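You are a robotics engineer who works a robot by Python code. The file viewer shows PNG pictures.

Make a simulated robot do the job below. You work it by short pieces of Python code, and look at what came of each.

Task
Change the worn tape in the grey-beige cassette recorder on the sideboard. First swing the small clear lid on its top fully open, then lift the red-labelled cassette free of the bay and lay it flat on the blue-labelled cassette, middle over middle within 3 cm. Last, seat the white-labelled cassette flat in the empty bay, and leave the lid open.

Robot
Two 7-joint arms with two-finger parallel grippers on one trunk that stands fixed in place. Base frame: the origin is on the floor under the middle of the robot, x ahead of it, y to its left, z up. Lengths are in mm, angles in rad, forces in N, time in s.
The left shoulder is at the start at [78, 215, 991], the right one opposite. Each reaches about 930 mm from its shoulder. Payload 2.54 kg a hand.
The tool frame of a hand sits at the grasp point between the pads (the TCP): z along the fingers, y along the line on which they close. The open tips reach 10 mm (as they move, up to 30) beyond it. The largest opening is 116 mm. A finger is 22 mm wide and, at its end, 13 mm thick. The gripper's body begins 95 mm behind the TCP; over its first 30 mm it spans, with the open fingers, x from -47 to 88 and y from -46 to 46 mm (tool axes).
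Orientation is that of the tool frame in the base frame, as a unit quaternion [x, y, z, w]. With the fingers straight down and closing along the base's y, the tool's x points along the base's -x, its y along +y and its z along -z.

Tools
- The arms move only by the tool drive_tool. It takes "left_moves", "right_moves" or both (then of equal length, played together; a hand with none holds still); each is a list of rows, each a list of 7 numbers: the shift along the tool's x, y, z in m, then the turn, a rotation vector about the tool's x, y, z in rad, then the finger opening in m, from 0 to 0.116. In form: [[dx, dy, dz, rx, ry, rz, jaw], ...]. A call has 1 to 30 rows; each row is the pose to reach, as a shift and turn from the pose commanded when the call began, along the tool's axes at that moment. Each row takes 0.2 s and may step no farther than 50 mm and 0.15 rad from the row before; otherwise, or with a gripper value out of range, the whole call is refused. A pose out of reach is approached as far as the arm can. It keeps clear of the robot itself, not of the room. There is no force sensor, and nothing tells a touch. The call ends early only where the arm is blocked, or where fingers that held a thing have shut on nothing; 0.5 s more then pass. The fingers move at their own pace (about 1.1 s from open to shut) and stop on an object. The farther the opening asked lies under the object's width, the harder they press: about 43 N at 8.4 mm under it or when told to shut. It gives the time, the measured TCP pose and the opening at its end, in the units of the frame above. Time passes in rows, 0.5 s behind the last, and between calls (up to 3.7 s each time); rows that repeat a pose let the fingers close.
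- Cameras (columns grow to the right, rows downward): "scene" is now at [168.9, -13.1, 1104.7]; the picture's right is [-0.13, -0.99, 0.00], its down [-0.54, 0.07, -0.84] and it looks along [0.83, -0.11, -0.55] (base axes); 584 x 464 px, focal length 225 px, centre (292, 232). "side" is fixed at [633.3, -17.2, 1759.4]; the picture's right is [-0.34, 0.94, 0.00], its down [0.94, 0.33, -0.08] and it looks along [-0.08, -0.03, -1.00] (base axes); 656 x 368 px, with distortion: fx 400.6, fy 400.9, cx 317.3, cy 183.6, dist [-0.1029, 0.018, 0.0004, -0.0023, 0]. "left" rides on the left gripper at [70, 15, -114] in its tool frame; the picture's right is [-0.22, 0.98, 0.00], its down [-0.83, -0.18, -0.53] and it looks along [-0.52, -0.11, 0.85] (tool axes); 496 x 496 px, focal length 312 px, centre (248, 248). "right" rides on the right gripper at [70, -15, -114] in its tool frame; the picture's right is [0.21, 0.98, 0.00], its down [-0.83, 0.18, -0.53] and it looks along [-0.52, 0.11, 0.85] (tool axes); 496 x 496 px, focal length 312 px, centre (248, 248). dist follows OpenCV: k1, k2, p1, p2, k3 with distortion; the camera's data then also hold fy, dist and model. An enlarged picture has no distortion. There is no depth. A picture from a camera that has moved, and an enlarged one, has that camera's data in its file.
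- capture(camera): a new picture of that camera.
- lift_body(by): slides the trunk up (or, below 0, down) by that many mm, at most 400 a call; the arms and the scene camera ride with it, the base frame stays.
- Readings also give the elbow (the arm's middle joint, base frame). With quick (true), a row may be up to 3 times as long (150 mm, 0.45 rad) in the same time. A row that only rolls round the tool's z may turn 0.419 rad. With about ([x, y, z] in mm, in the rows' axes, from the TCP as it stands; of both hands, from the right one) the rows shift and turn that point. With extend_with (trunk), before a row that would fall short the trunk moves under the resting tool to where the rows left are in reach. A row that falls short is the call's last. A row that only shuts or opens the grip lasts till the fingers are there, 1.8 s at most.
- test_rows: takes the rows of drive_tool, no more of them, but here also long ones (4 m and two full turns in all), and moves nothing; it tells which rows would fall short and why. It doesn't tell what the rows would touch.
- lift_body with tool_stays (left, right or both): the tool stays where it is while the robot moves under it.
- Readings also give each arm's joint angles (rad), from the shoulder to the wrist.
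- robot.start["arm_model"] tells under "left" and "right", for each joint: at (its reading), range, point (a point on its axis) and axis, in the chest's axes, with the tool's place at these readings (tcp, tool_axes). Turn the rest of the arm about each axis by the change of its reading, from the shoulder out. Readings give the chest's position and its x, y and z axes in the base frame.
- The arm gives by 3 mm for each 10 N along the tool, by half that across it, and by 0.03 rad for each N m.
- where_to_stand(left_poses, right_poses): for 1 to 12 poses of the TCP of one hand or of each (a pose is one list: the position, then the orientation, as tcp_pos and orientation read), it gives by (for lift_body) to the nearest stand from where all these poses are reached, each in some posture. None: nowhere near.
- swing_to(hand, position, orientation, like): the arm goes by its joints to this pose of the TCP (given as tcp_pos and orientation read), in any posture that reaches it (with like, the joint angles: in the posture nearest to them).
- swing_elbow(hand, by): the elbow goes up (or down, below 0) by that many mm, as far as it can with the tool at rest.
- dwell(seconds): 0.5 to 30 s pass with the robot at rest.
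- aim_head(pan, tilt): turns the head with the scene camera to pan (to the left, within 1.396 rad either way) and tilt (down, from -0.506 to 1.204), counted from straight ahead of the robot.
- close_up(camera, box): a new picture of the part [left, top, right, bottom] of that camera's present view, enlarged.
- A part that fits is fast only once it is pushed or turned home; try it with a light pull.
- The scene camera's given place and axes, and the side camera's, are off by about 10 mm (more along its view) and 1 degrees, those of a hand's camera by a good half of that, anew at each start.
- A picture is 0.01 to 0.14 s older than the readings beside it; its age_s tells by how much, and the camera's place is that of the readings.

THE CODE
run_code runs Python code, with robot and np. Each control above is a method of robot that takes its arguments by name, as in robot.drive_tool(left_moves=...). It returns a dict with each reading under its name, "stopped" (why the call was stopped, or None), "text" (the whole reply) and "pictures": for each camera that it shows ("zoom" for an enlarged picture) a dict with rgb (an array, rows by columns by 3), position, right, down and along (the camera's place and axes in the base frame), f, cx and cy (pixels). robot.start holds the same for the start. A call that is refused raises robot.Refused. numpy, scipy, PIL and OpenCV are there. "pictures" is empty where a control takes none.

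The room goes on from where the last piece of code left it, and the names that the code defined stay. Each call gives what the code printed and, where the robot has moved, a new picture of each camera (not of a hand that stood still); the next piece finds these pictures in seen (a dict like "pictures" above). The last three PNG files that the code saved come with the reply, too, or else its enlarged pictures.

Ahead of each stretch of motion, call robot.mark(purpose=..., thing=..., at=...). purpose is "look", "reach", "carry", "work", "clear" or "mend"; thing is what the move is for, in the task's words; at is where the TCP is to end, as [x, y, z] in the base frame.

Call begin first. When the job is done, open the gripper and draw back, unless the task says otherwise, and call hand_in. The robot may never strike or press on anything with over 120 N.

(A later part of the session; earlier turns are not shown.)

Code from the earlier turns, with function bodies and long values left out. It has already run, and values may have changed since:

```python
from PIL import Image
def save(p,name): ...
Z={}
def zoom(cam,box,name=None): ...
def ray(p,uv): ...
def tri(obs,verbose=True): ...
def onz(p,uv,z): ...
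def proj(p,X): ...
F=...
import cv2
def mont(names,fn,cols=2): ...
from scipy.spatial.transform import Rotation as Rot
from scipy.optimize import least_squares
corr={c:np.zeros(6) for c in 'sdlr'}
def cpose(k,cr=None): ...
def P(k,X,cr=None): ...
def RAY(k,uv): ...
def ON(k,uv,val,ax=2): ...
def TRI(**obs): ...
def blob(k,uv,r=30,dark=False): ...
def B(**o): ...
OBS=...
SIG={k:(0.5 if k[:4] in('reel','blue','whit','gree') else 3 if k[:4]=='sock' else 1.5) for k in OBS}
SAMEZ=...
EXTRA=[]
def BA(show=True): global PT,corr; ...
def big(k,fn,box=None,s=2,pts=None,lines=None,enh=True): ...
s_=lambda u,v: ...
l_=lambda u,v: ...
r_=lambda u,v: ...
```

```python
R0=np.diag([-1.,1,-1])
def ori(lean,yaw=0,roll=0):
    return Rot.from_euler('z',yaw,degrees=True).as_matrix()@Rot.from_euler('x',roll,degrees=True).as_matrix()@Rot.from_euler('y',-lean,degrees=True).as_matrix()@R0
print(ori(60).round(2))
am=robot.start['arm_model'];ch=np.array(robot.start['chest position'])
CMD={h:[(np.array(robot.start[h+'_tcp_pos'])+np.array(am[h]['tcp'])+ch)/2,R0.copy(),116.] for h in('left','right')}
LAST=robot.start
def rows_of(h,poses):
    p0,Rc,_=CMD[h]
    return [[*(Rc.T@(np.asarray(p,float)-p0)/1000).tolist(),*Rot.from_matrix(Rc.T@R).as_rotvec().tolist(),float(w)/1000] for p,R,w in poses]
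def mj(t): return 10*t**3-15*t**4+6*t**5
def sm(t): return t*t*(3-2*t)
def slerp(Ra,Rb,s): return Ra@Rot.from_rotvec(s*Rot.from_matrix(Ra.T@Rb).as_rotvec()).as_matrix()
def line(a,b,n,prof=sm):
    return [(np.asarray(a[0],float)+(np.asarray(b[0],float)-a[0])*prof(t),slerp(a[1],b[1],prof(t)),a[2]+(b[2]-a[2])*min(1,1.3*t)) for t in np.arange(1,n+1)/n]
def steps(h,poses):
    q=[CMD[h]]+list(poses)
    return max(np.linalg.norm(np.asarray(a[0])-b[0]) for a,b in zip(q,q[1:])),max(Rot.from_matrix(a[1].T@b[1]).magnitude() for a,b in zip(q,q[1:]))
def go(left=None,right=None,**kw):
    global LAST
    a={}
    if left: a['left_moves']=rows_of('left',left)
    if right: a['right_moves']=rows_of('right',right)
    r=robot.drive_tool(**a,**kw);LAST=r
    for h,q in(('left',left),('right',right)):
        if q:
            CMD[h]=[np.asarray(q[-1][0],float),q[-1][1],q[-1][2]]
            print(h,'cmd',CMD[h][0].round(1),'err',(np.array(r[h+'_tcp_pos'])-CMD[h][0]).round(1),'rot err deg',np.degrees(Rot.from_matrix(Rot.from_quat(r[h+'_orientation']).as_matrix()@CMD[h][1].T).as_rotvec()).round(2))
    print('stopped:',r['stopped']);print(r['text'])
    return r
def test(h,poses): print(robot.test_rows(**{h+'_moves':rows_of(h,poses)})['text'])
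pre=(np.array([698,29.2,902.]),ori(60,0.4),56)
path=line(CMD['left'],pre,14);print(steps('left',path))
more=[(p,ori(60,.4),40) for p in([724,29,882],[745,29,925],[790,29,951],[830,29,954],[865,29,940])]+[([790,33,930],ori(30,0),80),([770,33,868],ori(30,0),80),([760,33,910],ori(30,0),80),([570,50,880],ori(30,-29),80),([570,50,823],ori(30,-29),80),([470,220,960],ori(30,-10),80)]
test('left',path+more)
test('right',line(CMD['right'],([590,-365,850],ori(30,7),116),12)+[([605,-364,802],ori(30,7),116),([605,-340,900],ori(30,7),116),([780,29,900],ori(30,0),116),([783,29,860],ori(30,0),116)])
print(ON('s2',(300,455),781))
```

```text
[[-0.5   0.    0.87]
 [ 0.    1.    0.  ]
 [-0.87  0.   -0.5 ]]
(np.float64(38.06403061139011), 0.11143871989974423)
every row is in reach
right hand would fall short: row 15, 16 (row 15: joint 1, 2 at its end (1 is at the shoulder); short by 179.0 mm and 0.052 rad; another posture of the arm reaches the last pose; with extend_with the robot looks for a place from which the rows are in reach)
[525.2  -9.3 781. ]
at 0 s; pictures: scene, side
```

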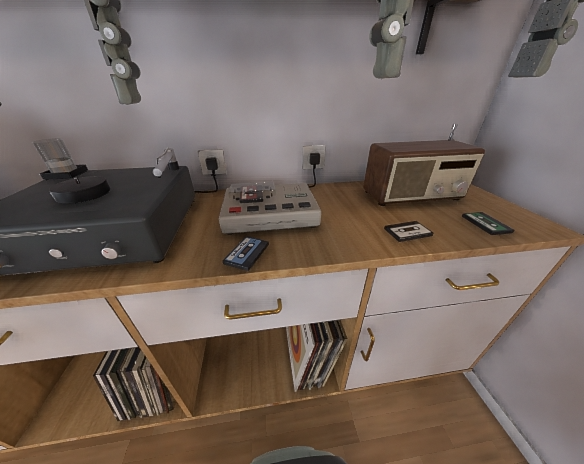

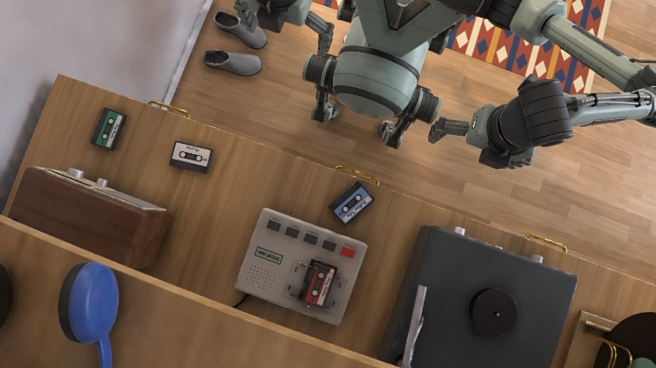

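```python
robot.mark(purpose='reach',thing='tab of the small clear lid',at=[724,29,882])
r=go(left=path)
```

```text
left cmd [698.   29.2 902. ] err [-1.1 -0.3 -1.3] rot err deg [-0.13 -0.    0.05]
stopped: None
time_s: 3.3
left_tcp_pos: [696.9, 28.9, 900.7]
left_orientation: [-0.004, 0.866, 0.001, 0.5]
left_grip_width: 55.6
left_joint angles: [2.0, 0.393, -2.002, 1.817, 0.785, -1.169, 1.731]
left_elbow: [380.4, 331.7, 1122.2]
right_tcp_pos: [368.8, -170.6, 1118.7]
right_orientation: [0.0, 1.0, 0.0, 0.001]
right_grip_width: 115.8
right_joint angles: [-0.201, 2.487, 0.932, 1.773, -0.555, 1.77, -2.278]
right_elbow: [145.1, -414.5, 1270.9]
left joints allow a turn about the tool's z of: [5.061, -2.793]
trunk travel left (down, up): [-228.0, 61.0]
chest position: [47.6, 0.0, 991.4]
chest axes: [[1.0, 0.0, 0.0001], [0.0, 1.0, 0.0], [-0.0001, 0.0, 1.0]]
head pan, tilt: [-0.129, 0.578]
at 3 s; pictures: scene, left, side
```

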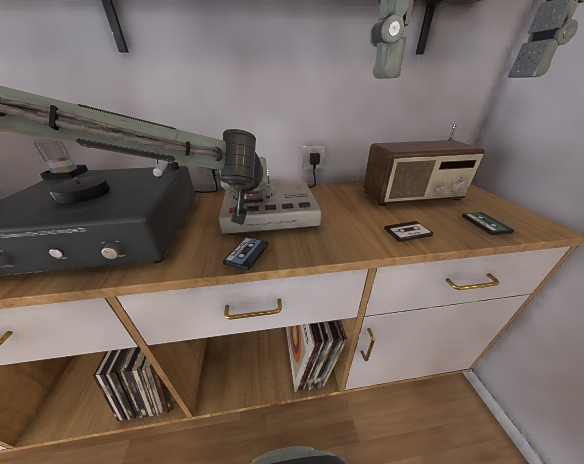

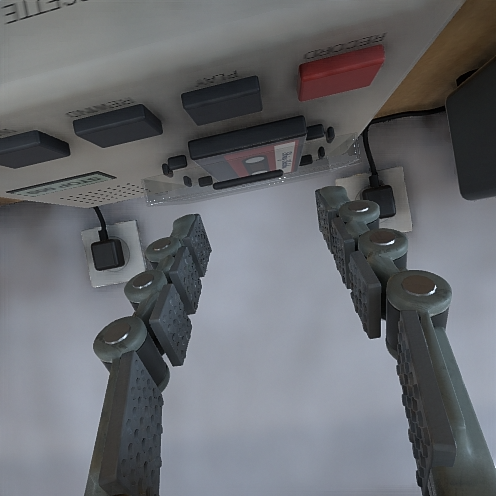

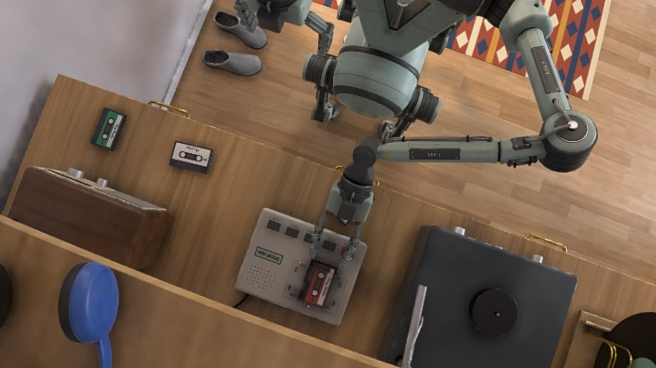

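```python
zoom('left',[135,85,365,315],'l6');zoom('side',[295,225,375,285],'d8');zoom('right',[270,310,370,410],'r7');zoom('scene',[225,150,305,230],'s7')
print(Z['l6']['position'],Z['r7']['position'],Z['s7']['position'])
big('l6','m1.png');big('d8','m2.png');big('r7','m3.png');
```

```text
[563.1  42.7 897.9] [ 300.5 -186.7 1233.8] [ 168.8  -13.1 1104.9]
at 3 s; pictures: m1.png, m2.png, m3.png
```

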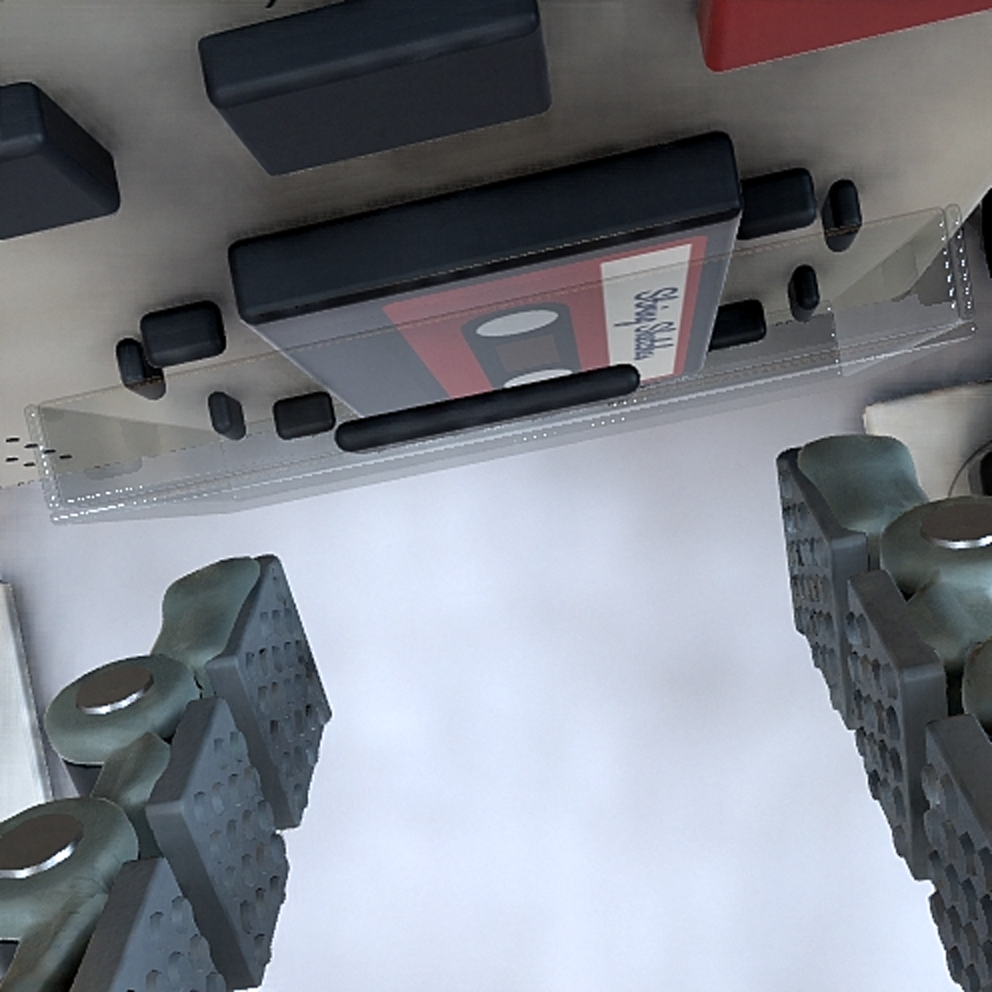

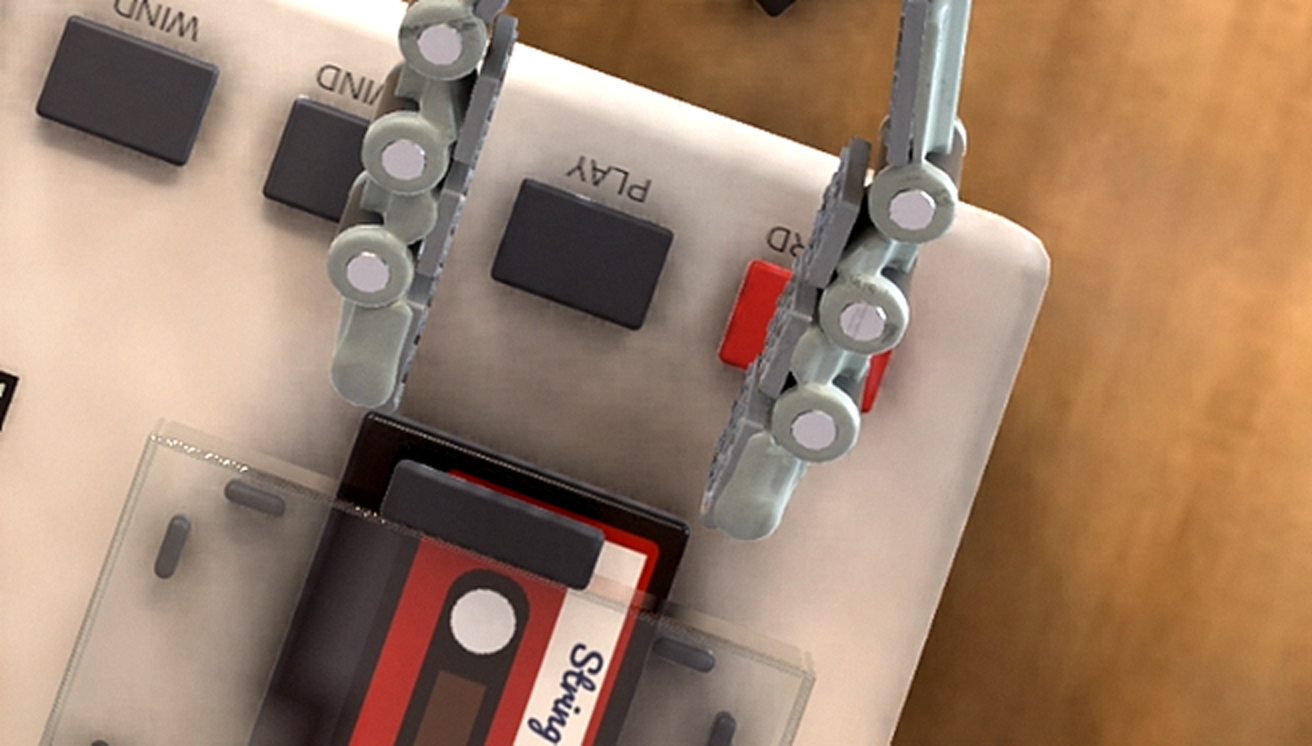

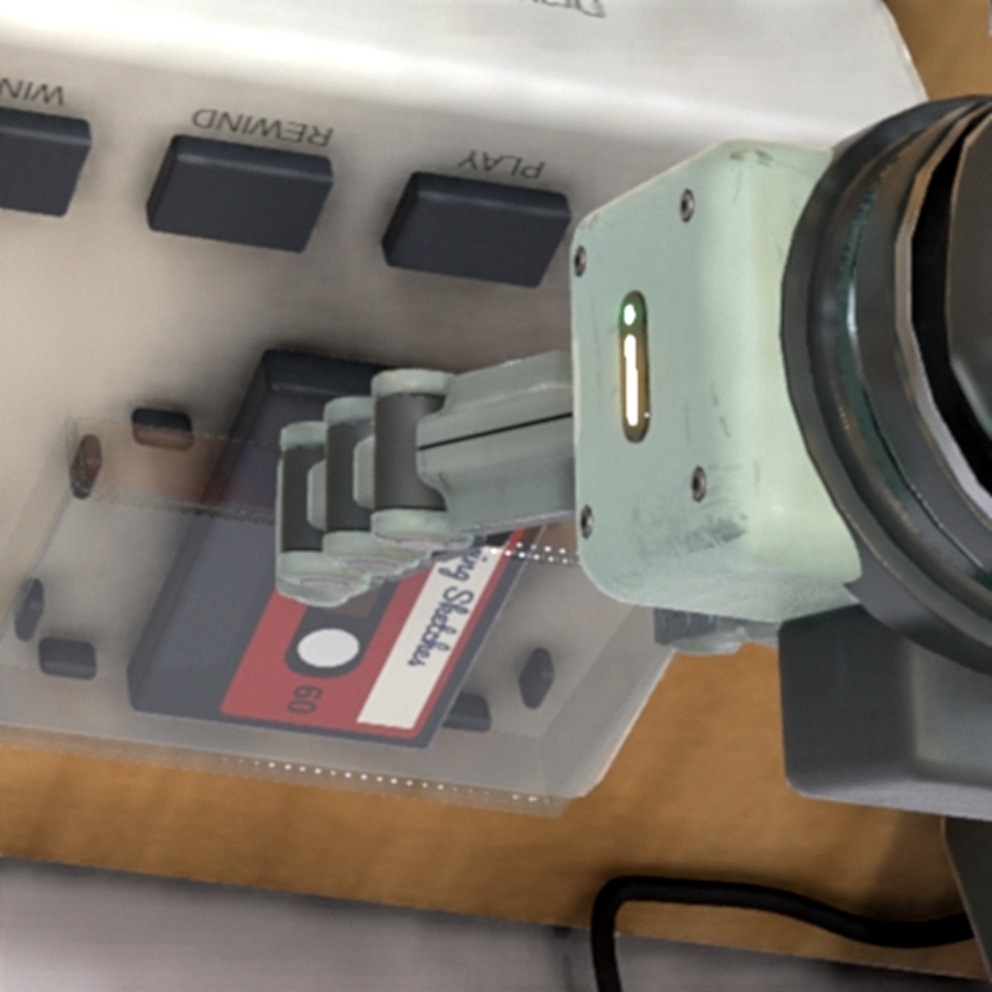

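```python
h_=lambda u,v:(u/2,v/2)
for n,uv in dict(gFR=(183,335),gBR=(304,415),gRF=(140,368),gRB=(226,415),gLF=(842,215),gLB=(804,293)).items(): OBS[n]['l6']=h_(*uv)
OBS['reel_near']=dict(l6=h_(517,323),d8=blob('d8',h_(483,621)),s1=s_(506,322));SIG['reel_near']=.6
SAMEZ.append(['reel_near','reel_far'])
STOP={'l6':'La'}   # picture -> own pose noise group
def toolpose(r,h): return np.array(r[h+'_tcp_pos']),Rot.from_quat(r[h+'_orientation']).as_matrix()
# tool pose as implied by the nominal camera place
def mount(h):
    p=robot.start['pictures'][h];return np.array([70,15 if h=='left' else -15,-114.])
pr=robot.start['pictures']['right'];pl=robot.start['pictures']['left']
def camR(p): return np.stack([p['right'],p['down'],p['along']],1)
print(R0.T@camR(pl),R0.T@camR(pr),ori(60,.4).T@camR(Z['l6']),sep='\n')
BA(False)
for n in ['reel_near','reel_far','gFR','gBR','gRF','gRB','gLF','gLB','blueN','blueF','whiteL','whiteR','dispFR']: print(n,PT[n].round(1),{k:round(float(np.linalg.norm(P(k,PT[n])-uv)),1) for k,uv in OBS[n].items()})
p,R=toolpose(LAST,'left')
UR,e=TRI(l6=h_(332,714),d8=h_(396,412));print('UR',UR,e,(R.T@(UR-p)).round(1))
UL,e=TRI(l6=h_(795,628),d8=h_(702,524));print('UL',UL,e,(R.T@(UL-p)).round(1))
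def onplane(k,uv,p0,n):
    o,d=RAY(k,uv);return o+d*((p0-o)@n)/(d@n)
for uv,U in(((275,556),UR),((778,453),UL)):
    X=onplane('l6',h_(*uv),U,R[:,2]);print('Lw',X.round(1),(R.T@(X-p)).round(1))
print('tabR',*TRI(l6=h_(335,438),d8=h_(397,462)),'tabL',*TRI(l6=h_(640,377),d8=h_(606,536)))
print('lid FR top',*TRI(l6=h_(50,522),d8=h_(150,434)),'FL top',*TRI(l6=h_(977,334),d8=h_(816,675)))
```

```text
[[-0.2146 -0.8267 -0.52  ]
 [ 0.9767 -0.1805 -0.116 ]
 [ 0.002  -0.5329  0.8462]]
[[ 2.148e-01 -8.267e-01 -5.200e-01]
 [ 9.767e-01  1.814e-01  1.150e-01]
 [-7.000e-04 -5.326e-01  8.464e-01]]
[[-2.12710595e-01 -8.26242231e-01 -5.21679129e-01]
 [ 9.77078744e-01 -1.79660513e-01 -1.13936067e-01]
 [ 4.25558211e-04 -5.33906477e-01  8.45574757e-01]]
rms 0.3862774377211412
s [-11.1   2.8  -6.2] [-0.07  0.35  0.85]
d [ 1.   2.  -4.8] [-0.22 -0.4  -0.08]
l [-2.1 -2.1  2.2] [-0.06 -0.59 -0.09]
r [-1.  -1.2 -4.6] [ 0.19 -0.06  0.32]
reel_near [760.3  32.  848. ] {'l6': 0.2, 'd8': 0.1, 's1': 0.3}
reel_far [802.2  32.1 848. ] {'s1': 0.2, 'r1': 0.2, 'l1': 0.1, 'd1': 0.1}
gFR [754.1 -14.9 841.1] {'s1': 0.8, 'r1': 0.3, 'l1': 0.6, 'd1': 0.9, 'l6': 0.4}
gBR [825.2 -15.  841.1] {'s1': 0.7, 'r1': 0.9, 'l1': 0.9, 'd1': 0.7, 'l6': 0.4}
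gRF [767.4 -26.6 841. ] {'s1': 0.6, 'r1': 0.2, 'l1': 0.2, 'd1': 0.4, 'l6': 0.7}
gRB [811.7 -26.5 841.1] {'s1': 0.8, 'r1': 0.4, 'l1': 0.3, 'd1': 0.5, 'l6': 0.9}
gLF [767.4  80.5 841. ] {'s1': 0.7, 'r1': 1.0, 'l1': 0.5, 'd1': 0.4, 'l6': 0.2}
gLB [811.8  80.7 841.1] {'s1': 0.7, 'r1': 0.1, 'l1': 0.5, 'd1': 0.3, 'l6': 0.4}
blueN [562.3  57.1 791.5] {'s2': 0.1, 'r2': 0.1, 'l2': 0.1, 'd4': 0.1}
blueF [598.7  36.9 791.5] {'s2': 0.1, 'r2': 0.0, 'l2': 0.0, 'd4': 0.1}
whiteL [ 602.7 -345.7  791.5] {'s3': 0.1, 'd3': 0.1}
whiteR [ 607.5 -387.   791.5] {'s3': 0.2, 'd3': 0.1}
dispFR [ 749.5 -127.8  837.1] {'s2': 0.3, 'r2': 0.6, 'l2': 0.7, 'd2': 0.2}
UR [724.7   3.  897.9] {'l6': 0.0, 'd8': 0.0} [-11.3 -26.1  25.3]
UL [724.8  59.2 897.9] {'l6': 0.3, 'd8': 0.3} [-11.7  30.1  25.7]
Lw [713.8   2.6 879.1] [ 10.4 -26.4  25.3]
Lw [713.8  59.1 878.8] [10.3 30.1 25.7]
tabR [736.7   7.1 863.2] {'l6': 0.2, 'd8': 0.2} tabL [736.2  46.9 863.7] {'l6': 0.0, 'd8': 0.0}
lid FR top [746.9 -36.8 864.6] {'l6': 0.1, 'd8': 0.1} FL top [746.6  90.6 865.2] {'l6': 0.1, 'd8': 0.1}
at 3 s; pictures: none, as the robot has not moved
```

```python
def ext(w): return 29.7-(95-np.sqrt(95**2-(w/2)**2))
pA,RA=toolpose(LAST,'left');pA=(pA+CMD['left'][0])/2;RA=CMD['left'][1].copy()
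robot.mark(purpose='reach',thing='tab of the small clear lid',at=[724,25,882])
r=go(left=line(CMD['left'],([723.9,25.2,882.3],ori(60,0.1),50),5))
zoom('left',[150,110,350,310],'l7');zoom('side',[295,240,360,290],'d9')
print(Z['l7']['position'])
big('l7','m1.png');big('d9','m2.png');
```

```text
left cmd [723.9  25.2 882.3] err [-0.1 -0.2 -0.8] rot err deg [-0.14  0.15 -0.31]
stopped: None
time_s: 4.8
left_tcp_pos: [723.8, 25.0, 881.5]
left_orientation: [0.001, 0.867, -0.002, 0.499]
left_grip_width: 49.5
left_joint angles: [1.953, 0.356, -2.026, 1.716, 0.756, -1.103, 1.717]
left_elbow: [389.6, 320.1, 1108.5]
right_tcp_pos: [368.8, -170.6, 1118.7]
right_orientation: [0.0, 1.0, 0.0, 0.001]
right_grip_width: 115.8
right_joint angles: [-0.201, 2.485, 0.93, 1.773, -0.555, 1.768, -2.278]
right_elbow: [145.1, -414.5, 1270.9]
left joints allow a turn about the tool's z of: [5.061, -2.793]
trunk travel left (down, up): [-228.0, 61.0]
chest position: [47.3, 0.3, 990.7]
chest axes: [[1.0, 0.0, 0.0001], [0.0, 1.0, 0.0], [-0.0001, 0.0, 1.0]]
head pan, tilt: [-0.129, 0.578]
[589.5  40.1 878.7]
at 5 s; pictures: scene, left, side, m1.png, m2.png
```

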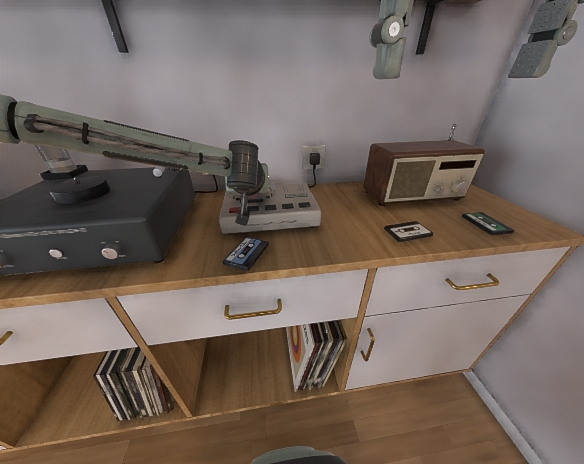

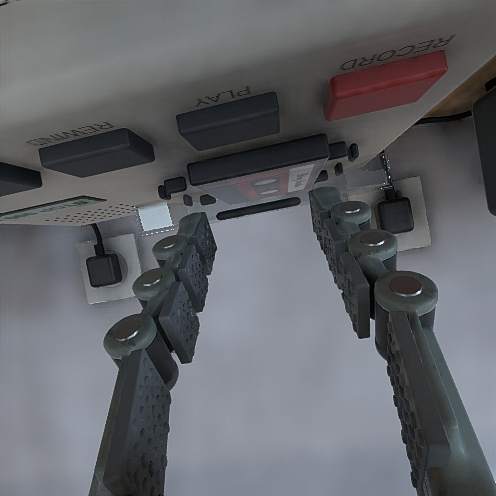

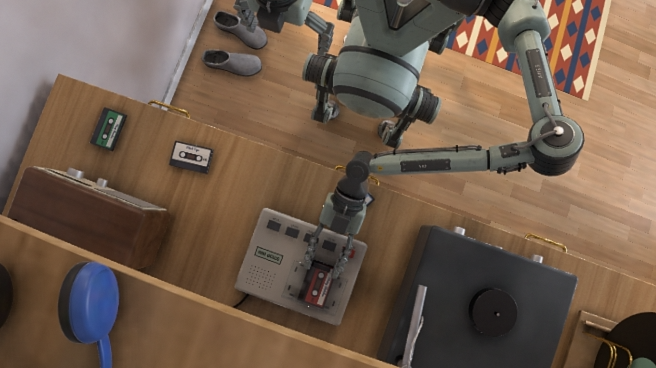

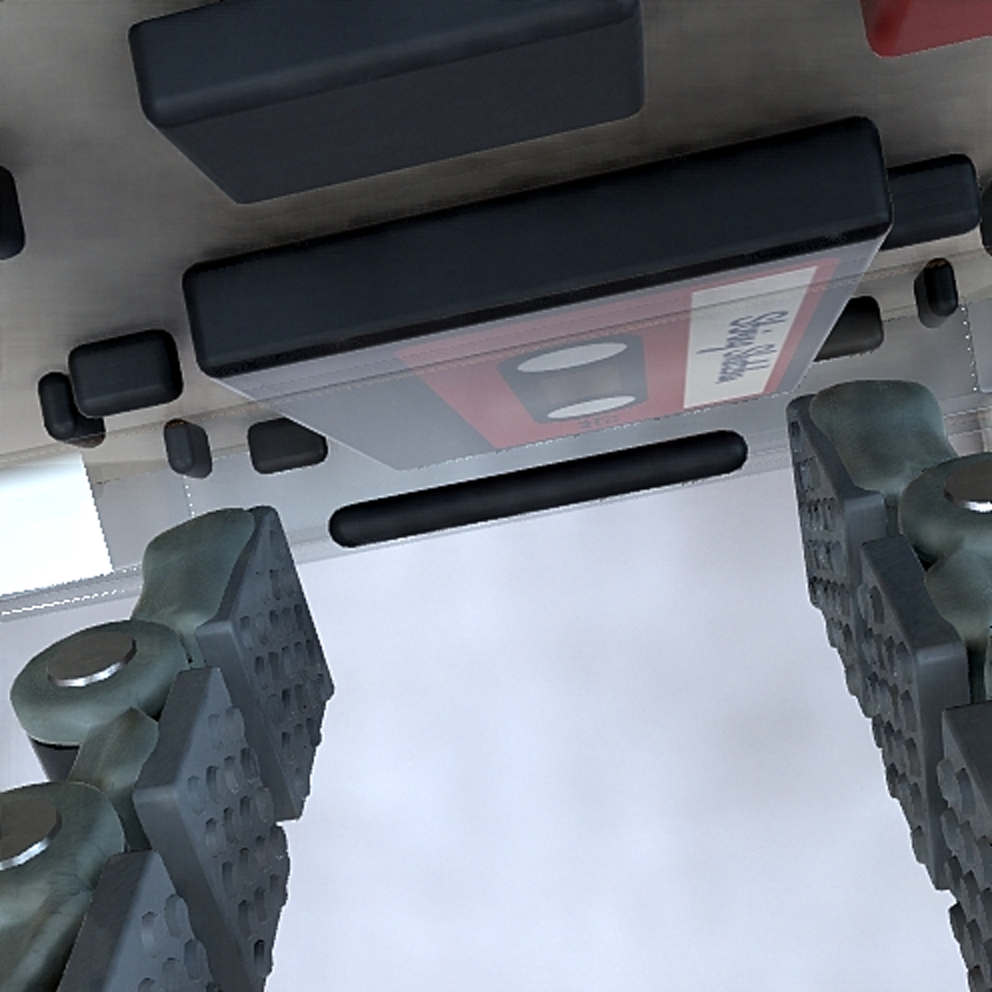

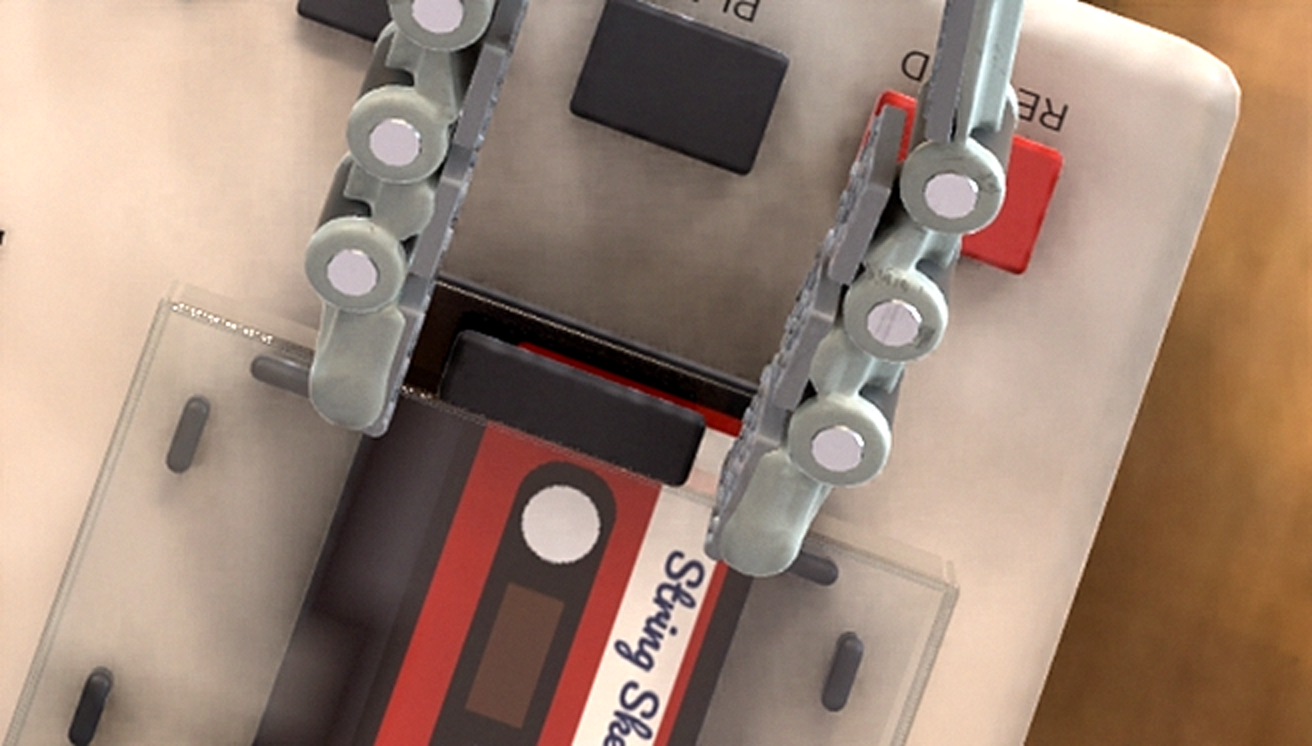

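```python
def fixpose(k,obs,sig=(.8,.003)):
    # refine the reading noise of one picture from known scene points
    p=Z[k];R=camR(p);o=p['position'].copy()
    def setp(x):
        Rn=Rot.from_rotvec(x[3:]).as_matrix()@R
        p['position']=o+x[:3];p['right'],p['down'],p['along']=Rn.T
    def f(x):
        setp(x);return np.concatenate([(P(k,PT[n] if isinstance(n,str) else n)-uv)/1.0 for n,uv in obs]+[x[:3]/sig[0],x[3:]/sig[1]])
    s=least_squares(f,np.zeros(6),x_scale=[1,1,1,.003,.003,.003]);setp(s.x)
    print(k,'fix',s.x[:3].round(1),np.degrees(s.x[3:]).round(2),'res',s.fun[:-6].round(1))
fixpose('l7',[(n,h_(*uv)) for n,uv in dict(gFR=(126,374),gBR=(287,445),gRB=(188,449),gLB=(936,292),reel_near=(572,357),reel_far=(591,407)).items()])
UR,e=TRI(l7=h_(335,691),d9=h_(384,438));print('UR',UR,e)
UL,e=TRI(l7=h_(810,603),d9=h_(704,554));print('UL',UL,e)
R=CMD['left'][1]
for uv,U in(((274,507),UR),((786,402),UL)):
    X=onplane('l7',h_(*uv),U,R[:,2]);print('Lw',X.round(1),(R.T@(X-CMD['left'][0])).round(1))
print('tabR',*TRI(l7=h_(329,528),d9=h_(459,331)),'tabL',*TRI(l7=h_(747,448),d9=h_(707,421)))
```

```text
l7 fix [ 0.6 -0.6  0.1] [ 0.01 -0.02  0.02] res [-0.   0.3  0.4 -0.7  0.3  0.4 -0.2  0.6 -0.8 -0.2  0.3 -0.4]
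UR [753.1   1.4 878.6] {'l7': 0.1, 'd9': 0.1}
UL [753.   51.7 878.7] {'l7': 0.1, 'd9': 0.1}
Lw [742.1   1.2 859.5] [ 10.7 -24.   27.1]
Lw [741.9  51.7 859.4] [10.8 26.5 27. ]
tabR [736.4   7.2 863.1] {'l7': 0.2, 'd9': 0.2} tabL [736.2  46.9 863.5] {'l7': 0.1, 'd9': 0.1}
at 5 s; pictures: none, as the robot has not moved
```

```python
HINGE=np.array([834.5,27,840.]);PIV=np.array([740.6,27,863.])
g0=np.array([722.8,25.6,881.9]);Rl=CMD['left'][1]
def arc(a,H=HINGE,piv=PIV,g=g0): return g+(H+Rot.from_euler('y',a,degrees=True).apply(piv-H)-piv)
print(arc(30),arc(95))
robot.mark(purpose='work',thing='small clear lid: swing it open by its tab',at=arc(95).round().tolist())
r=go(left=[(g0,Rl,50),(g0,Rl,37.5)]+[(arc(30*sm(t)),Rl,37.5) for t in np.arange(1,8)/7])
zoom('left',[110,50,410,350],'l8');zoom('side',[280,255,360,320],'d10')
big('l8','m1.png');big('d10','m2.png');
```

```text
[746.88021458  25.6        925.76858429] [847.7964023   25.6        950.43810007]
left cmd [746.9  25.6 925.8] err [-0.2 -0.4  1. ] rot err deg [-0.04  0.15 -0.26]
stopped: None
time_s: 7.4
left_tcp_pos: [746.7, 25.2, 926.8]
left_orientation: [0.001, 0.867, -0.001, 0.499]
left_grip_width: 39.9
left_joint angles: [2.002, 0.346, -1.99, 1.616, 0.869, -1.061, 1.588]
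left_elbow: [385.8, 317.1, 1122.1]
right_tcp_pos: [368.9, -170.5, 1118.6]
right_orientation: [0.0, 1.0, 0.0, 0.001]
right_grip_width: 115.8
right_joint angles: [-0.201, 2.485, 0.93, 1.773, -0.555, 1.768, -2.278]
right_elbow: [145.1, -414.5, 1270.9]
left joints allow a turn about the tool's z of: [4.887, -2.793]
trunk travel left (down, up): [-228.0, 61.0]
chest position: [47.4, 0.3, 990.7]
chest axes: [[1.0, 0.0, 0.0], [0.0, 1.0, 0.0], [0.0, 0.0, 1.0]]
head pan, tilt: [-0.129, 0.578]
at 7 s; pictures: scene, left, side, m1.png, m2.png
```

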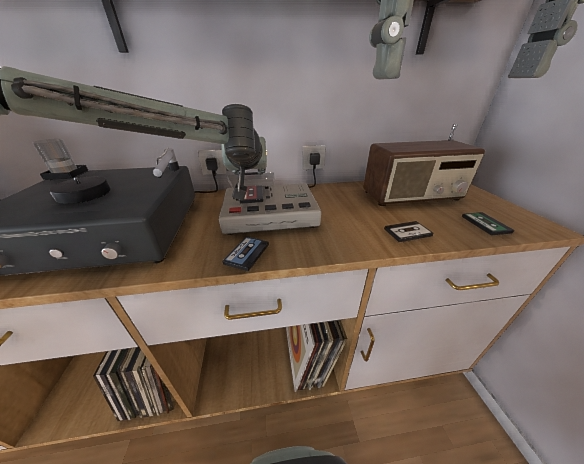

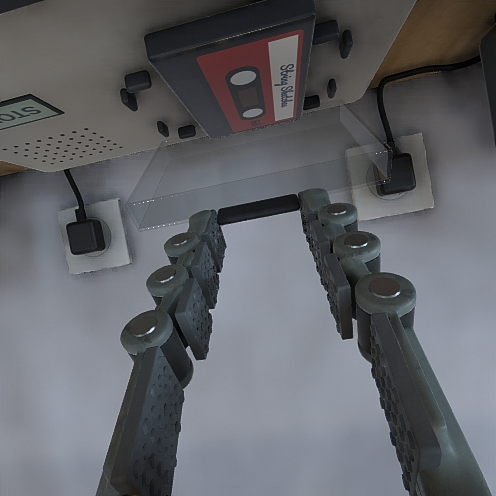

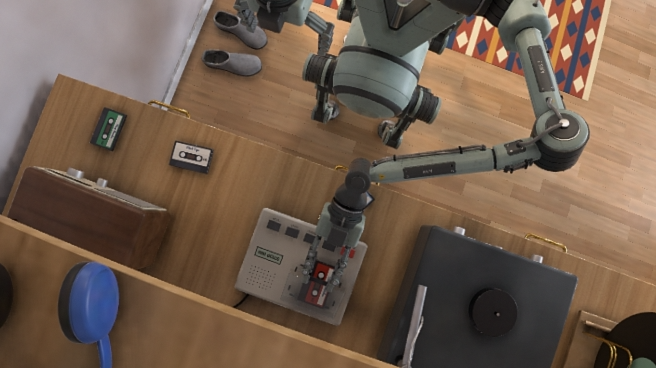

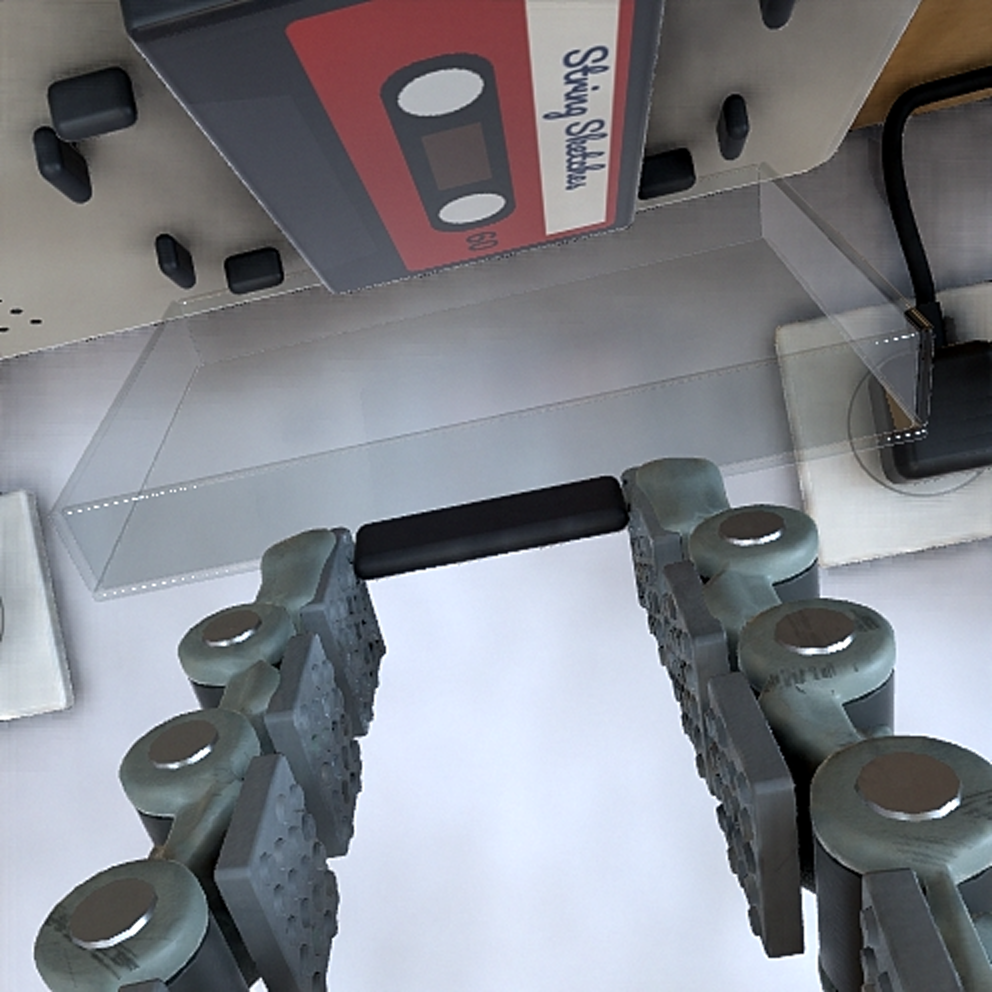

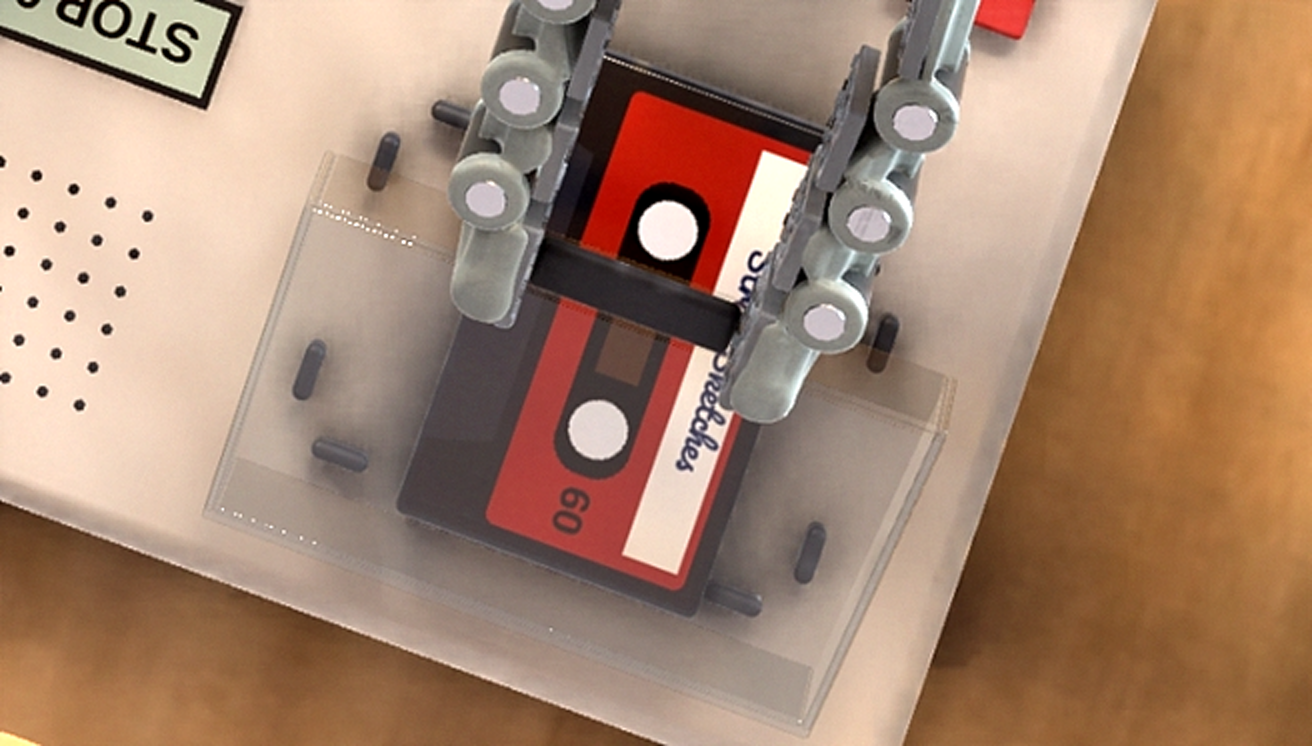

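```python
print('recorder still?',[(n,(ON('d10',h_(*uv),PT[n][2])-PT[n]).round(1)) for n,uv in dict(gRF=(383,162),gRB=(309,369),gBR=(340,455),gLB=(810,553),reel_far=(597,430)).items()])
fixpose('l8',[(n,h_(*uv)) for n,uv in dict(gFR=(92,104),gRF=(62,164),gBR=(254,270),gRB=(175,260),gLB=(733,126),reel_near=(440,92),reel_far=(472,208)).items()])
old=dict(FRt=TRI(s1=s_(982,214),l1=l_(18,325),r6=r_(166,196),l6=h_(50,522),d8=h_(150,434))[0],FRb=TRI(s1=s_(988,328),l1=l_(38,236),r6=r_(163,112))[0],
 FLt=TRI(l6=h_(977,334),d8=h_(816,675))[0],FLb=TRI(s1=s_(78,387),l1=l_(842,115),r6=r_(879,213))[0],
 BRt=TRI(s1=s_(940,60),l1=l_(222,634),r6=r_(38,470),d1=(168,236))[0],BLt=TRI(s1=s_(124,109),l1=l_(973,532),r6=r_(712,558),d1=(387,315))[0])
print(old)
def fitlid(sets,fixH=None):
    def f(x):
        H=np.array([x[0],0,x[1]]) if fixH is None else fixH
        r=[(x[:2]-[834.5,840])*.01]
        for a,obs in zip(x[2:],sets):
            for k,n,uv in obs: r.append(P(k,H+Rot.from_euler('y',a,degrees=True).apply(old[n]-H))-uv)
        return np.concatenate(r)
    s=least_squares(f,[834.5,840]+[50]*len(sets));print('hinge,angles',s.x.round(1),'res',s.fun[2:].round(1));return s.x
set1=[('l8','FRt',h_(96,600)),('l8','FRb',h_(52,514)),('l8','FLt',h_(928,438)),('l8','FLb',h_(934,328)),('d10','FRt',h_(310,204)),('d10','FRb',h_(325,149)),('d10','FLt',h_(947,433)),('d10','FLb',h_(958,379)),('d10','BRt',h_(204,511)),('d10','BLt',h_(807,731))]
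fitlid([set1])
UR,e=TRI(l8=h_(385,648),d10=h_(513,327));print('UR',UR,e, 'Lw',onplane('l8',h_(348,529),UR,Rl[:,2]).round(1))
```

```text
recorder still? [('gRF', array([ 0.5, -0. , -0. ])), ('gRB', array([0., 0., 0.])), ('gBR', array([0.4, 0.2, 0. ])), ('gLB', array([0. , 0.1, 0. ])), ('reel_far', array([ 0. , -0.2,  0. ]))]
l8 fix [ 0.5  0.8 -0.3] [ 0.04 -0.04  0.1 ] res [ 0.3 -0.3  0.2  0.2 -0.  -0.1  0.3  0.4 -0.4  0.5 -0.2 -0.4  0.1 -0.5]
{'FRt': array([747.1, -36.7, 864.7]), 'FRb': array([745.6, -36.6, 848.5]), 'FLt': array([746.6,  90.6, 865.2]), 'FLb': array([745.5,  91. , 848.6]), 'BRt': array([836.3, -36.6, 854.9]), 'BLt': array([835.6,  91.1, 855.2])}
hinge,angles [835.5 842.   30.6] res [-1.   0.5 -2.2 -0.3 -0.7  1.   0.8 -0.9 -2.1  0.4  1.8 -0.7 -1.3  2.5
  0.1 -0.8 -0.2  0.   1.2  0.7]
UR [776.3   7.  922.3] {'l8': 0.2, 'd10': 0.2} Lw [765.7   6.7 903.9]
at 7 s; pictures: none, as the robot has not moved
```

```python
H2=np.array([835.2,27,841.3]);piv2=np.array([764.4,27,908.3]);g2=CMD['left'][0].copy()
r=go(left=[(arc(54*sm(t),H2,piv2,g2)-[0,0,.7*t],Rl,37.5) for t in np.arange(1,11)/10])
zoom('left',[100,10,410,320],'l9');zoom('side',[270,275,350,340],'d11');zoom('right',[255,330,385,460],'r8')
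big('l9','m1.png');big('d11','m2.png');big('r8','m3.png');
```

```text
left cmd [830.3  25.6 954.7] err [ 0.1 -0.2  0.2] rot err deg [-0.14  0.15 -0.31]
stopped: None
time_s: 9.7
left_tcp_pos: [830.4, 25.4, 954.9]
left_orientation: [0.001, 0.867, -0.002, 0.499]
left_grip_width: 39.9
left_joint angles: [1.944, 0.237, -1.953, 1.234, 1.005, -0.92, 1.325]
left_elbow: [402.6, 277.3, 1111.5]
right_tcp_pos: [368.7, -170.9, 1118.7]
right_orientation: [0.0, 1.0, 0.0, 0.001]
right_grip_width: 115.8
right_joint angles: [-0.201, 2.485, 0.93, 1.773, -0.555, 1.768, -2.278]
right_elbow: [145.1, -414.5, 1270.9]
left joints allow a turn about the tool's z of: [4.538, -2.793]
trunk travel left (down, up): [-228.0, 61.0]
chest position: [47.3, 0.1, 990.6]
chest axes: [[1.0, 0.0, 0.0002], [0.0, 1.0, 0.0003], [-0.0002, -0.0003, 1.0]]
head pan, tilt: [-0.129, 0.578]
at 10 s; pictures: scene, left, side, m1.png, m2.png, m3.png
```

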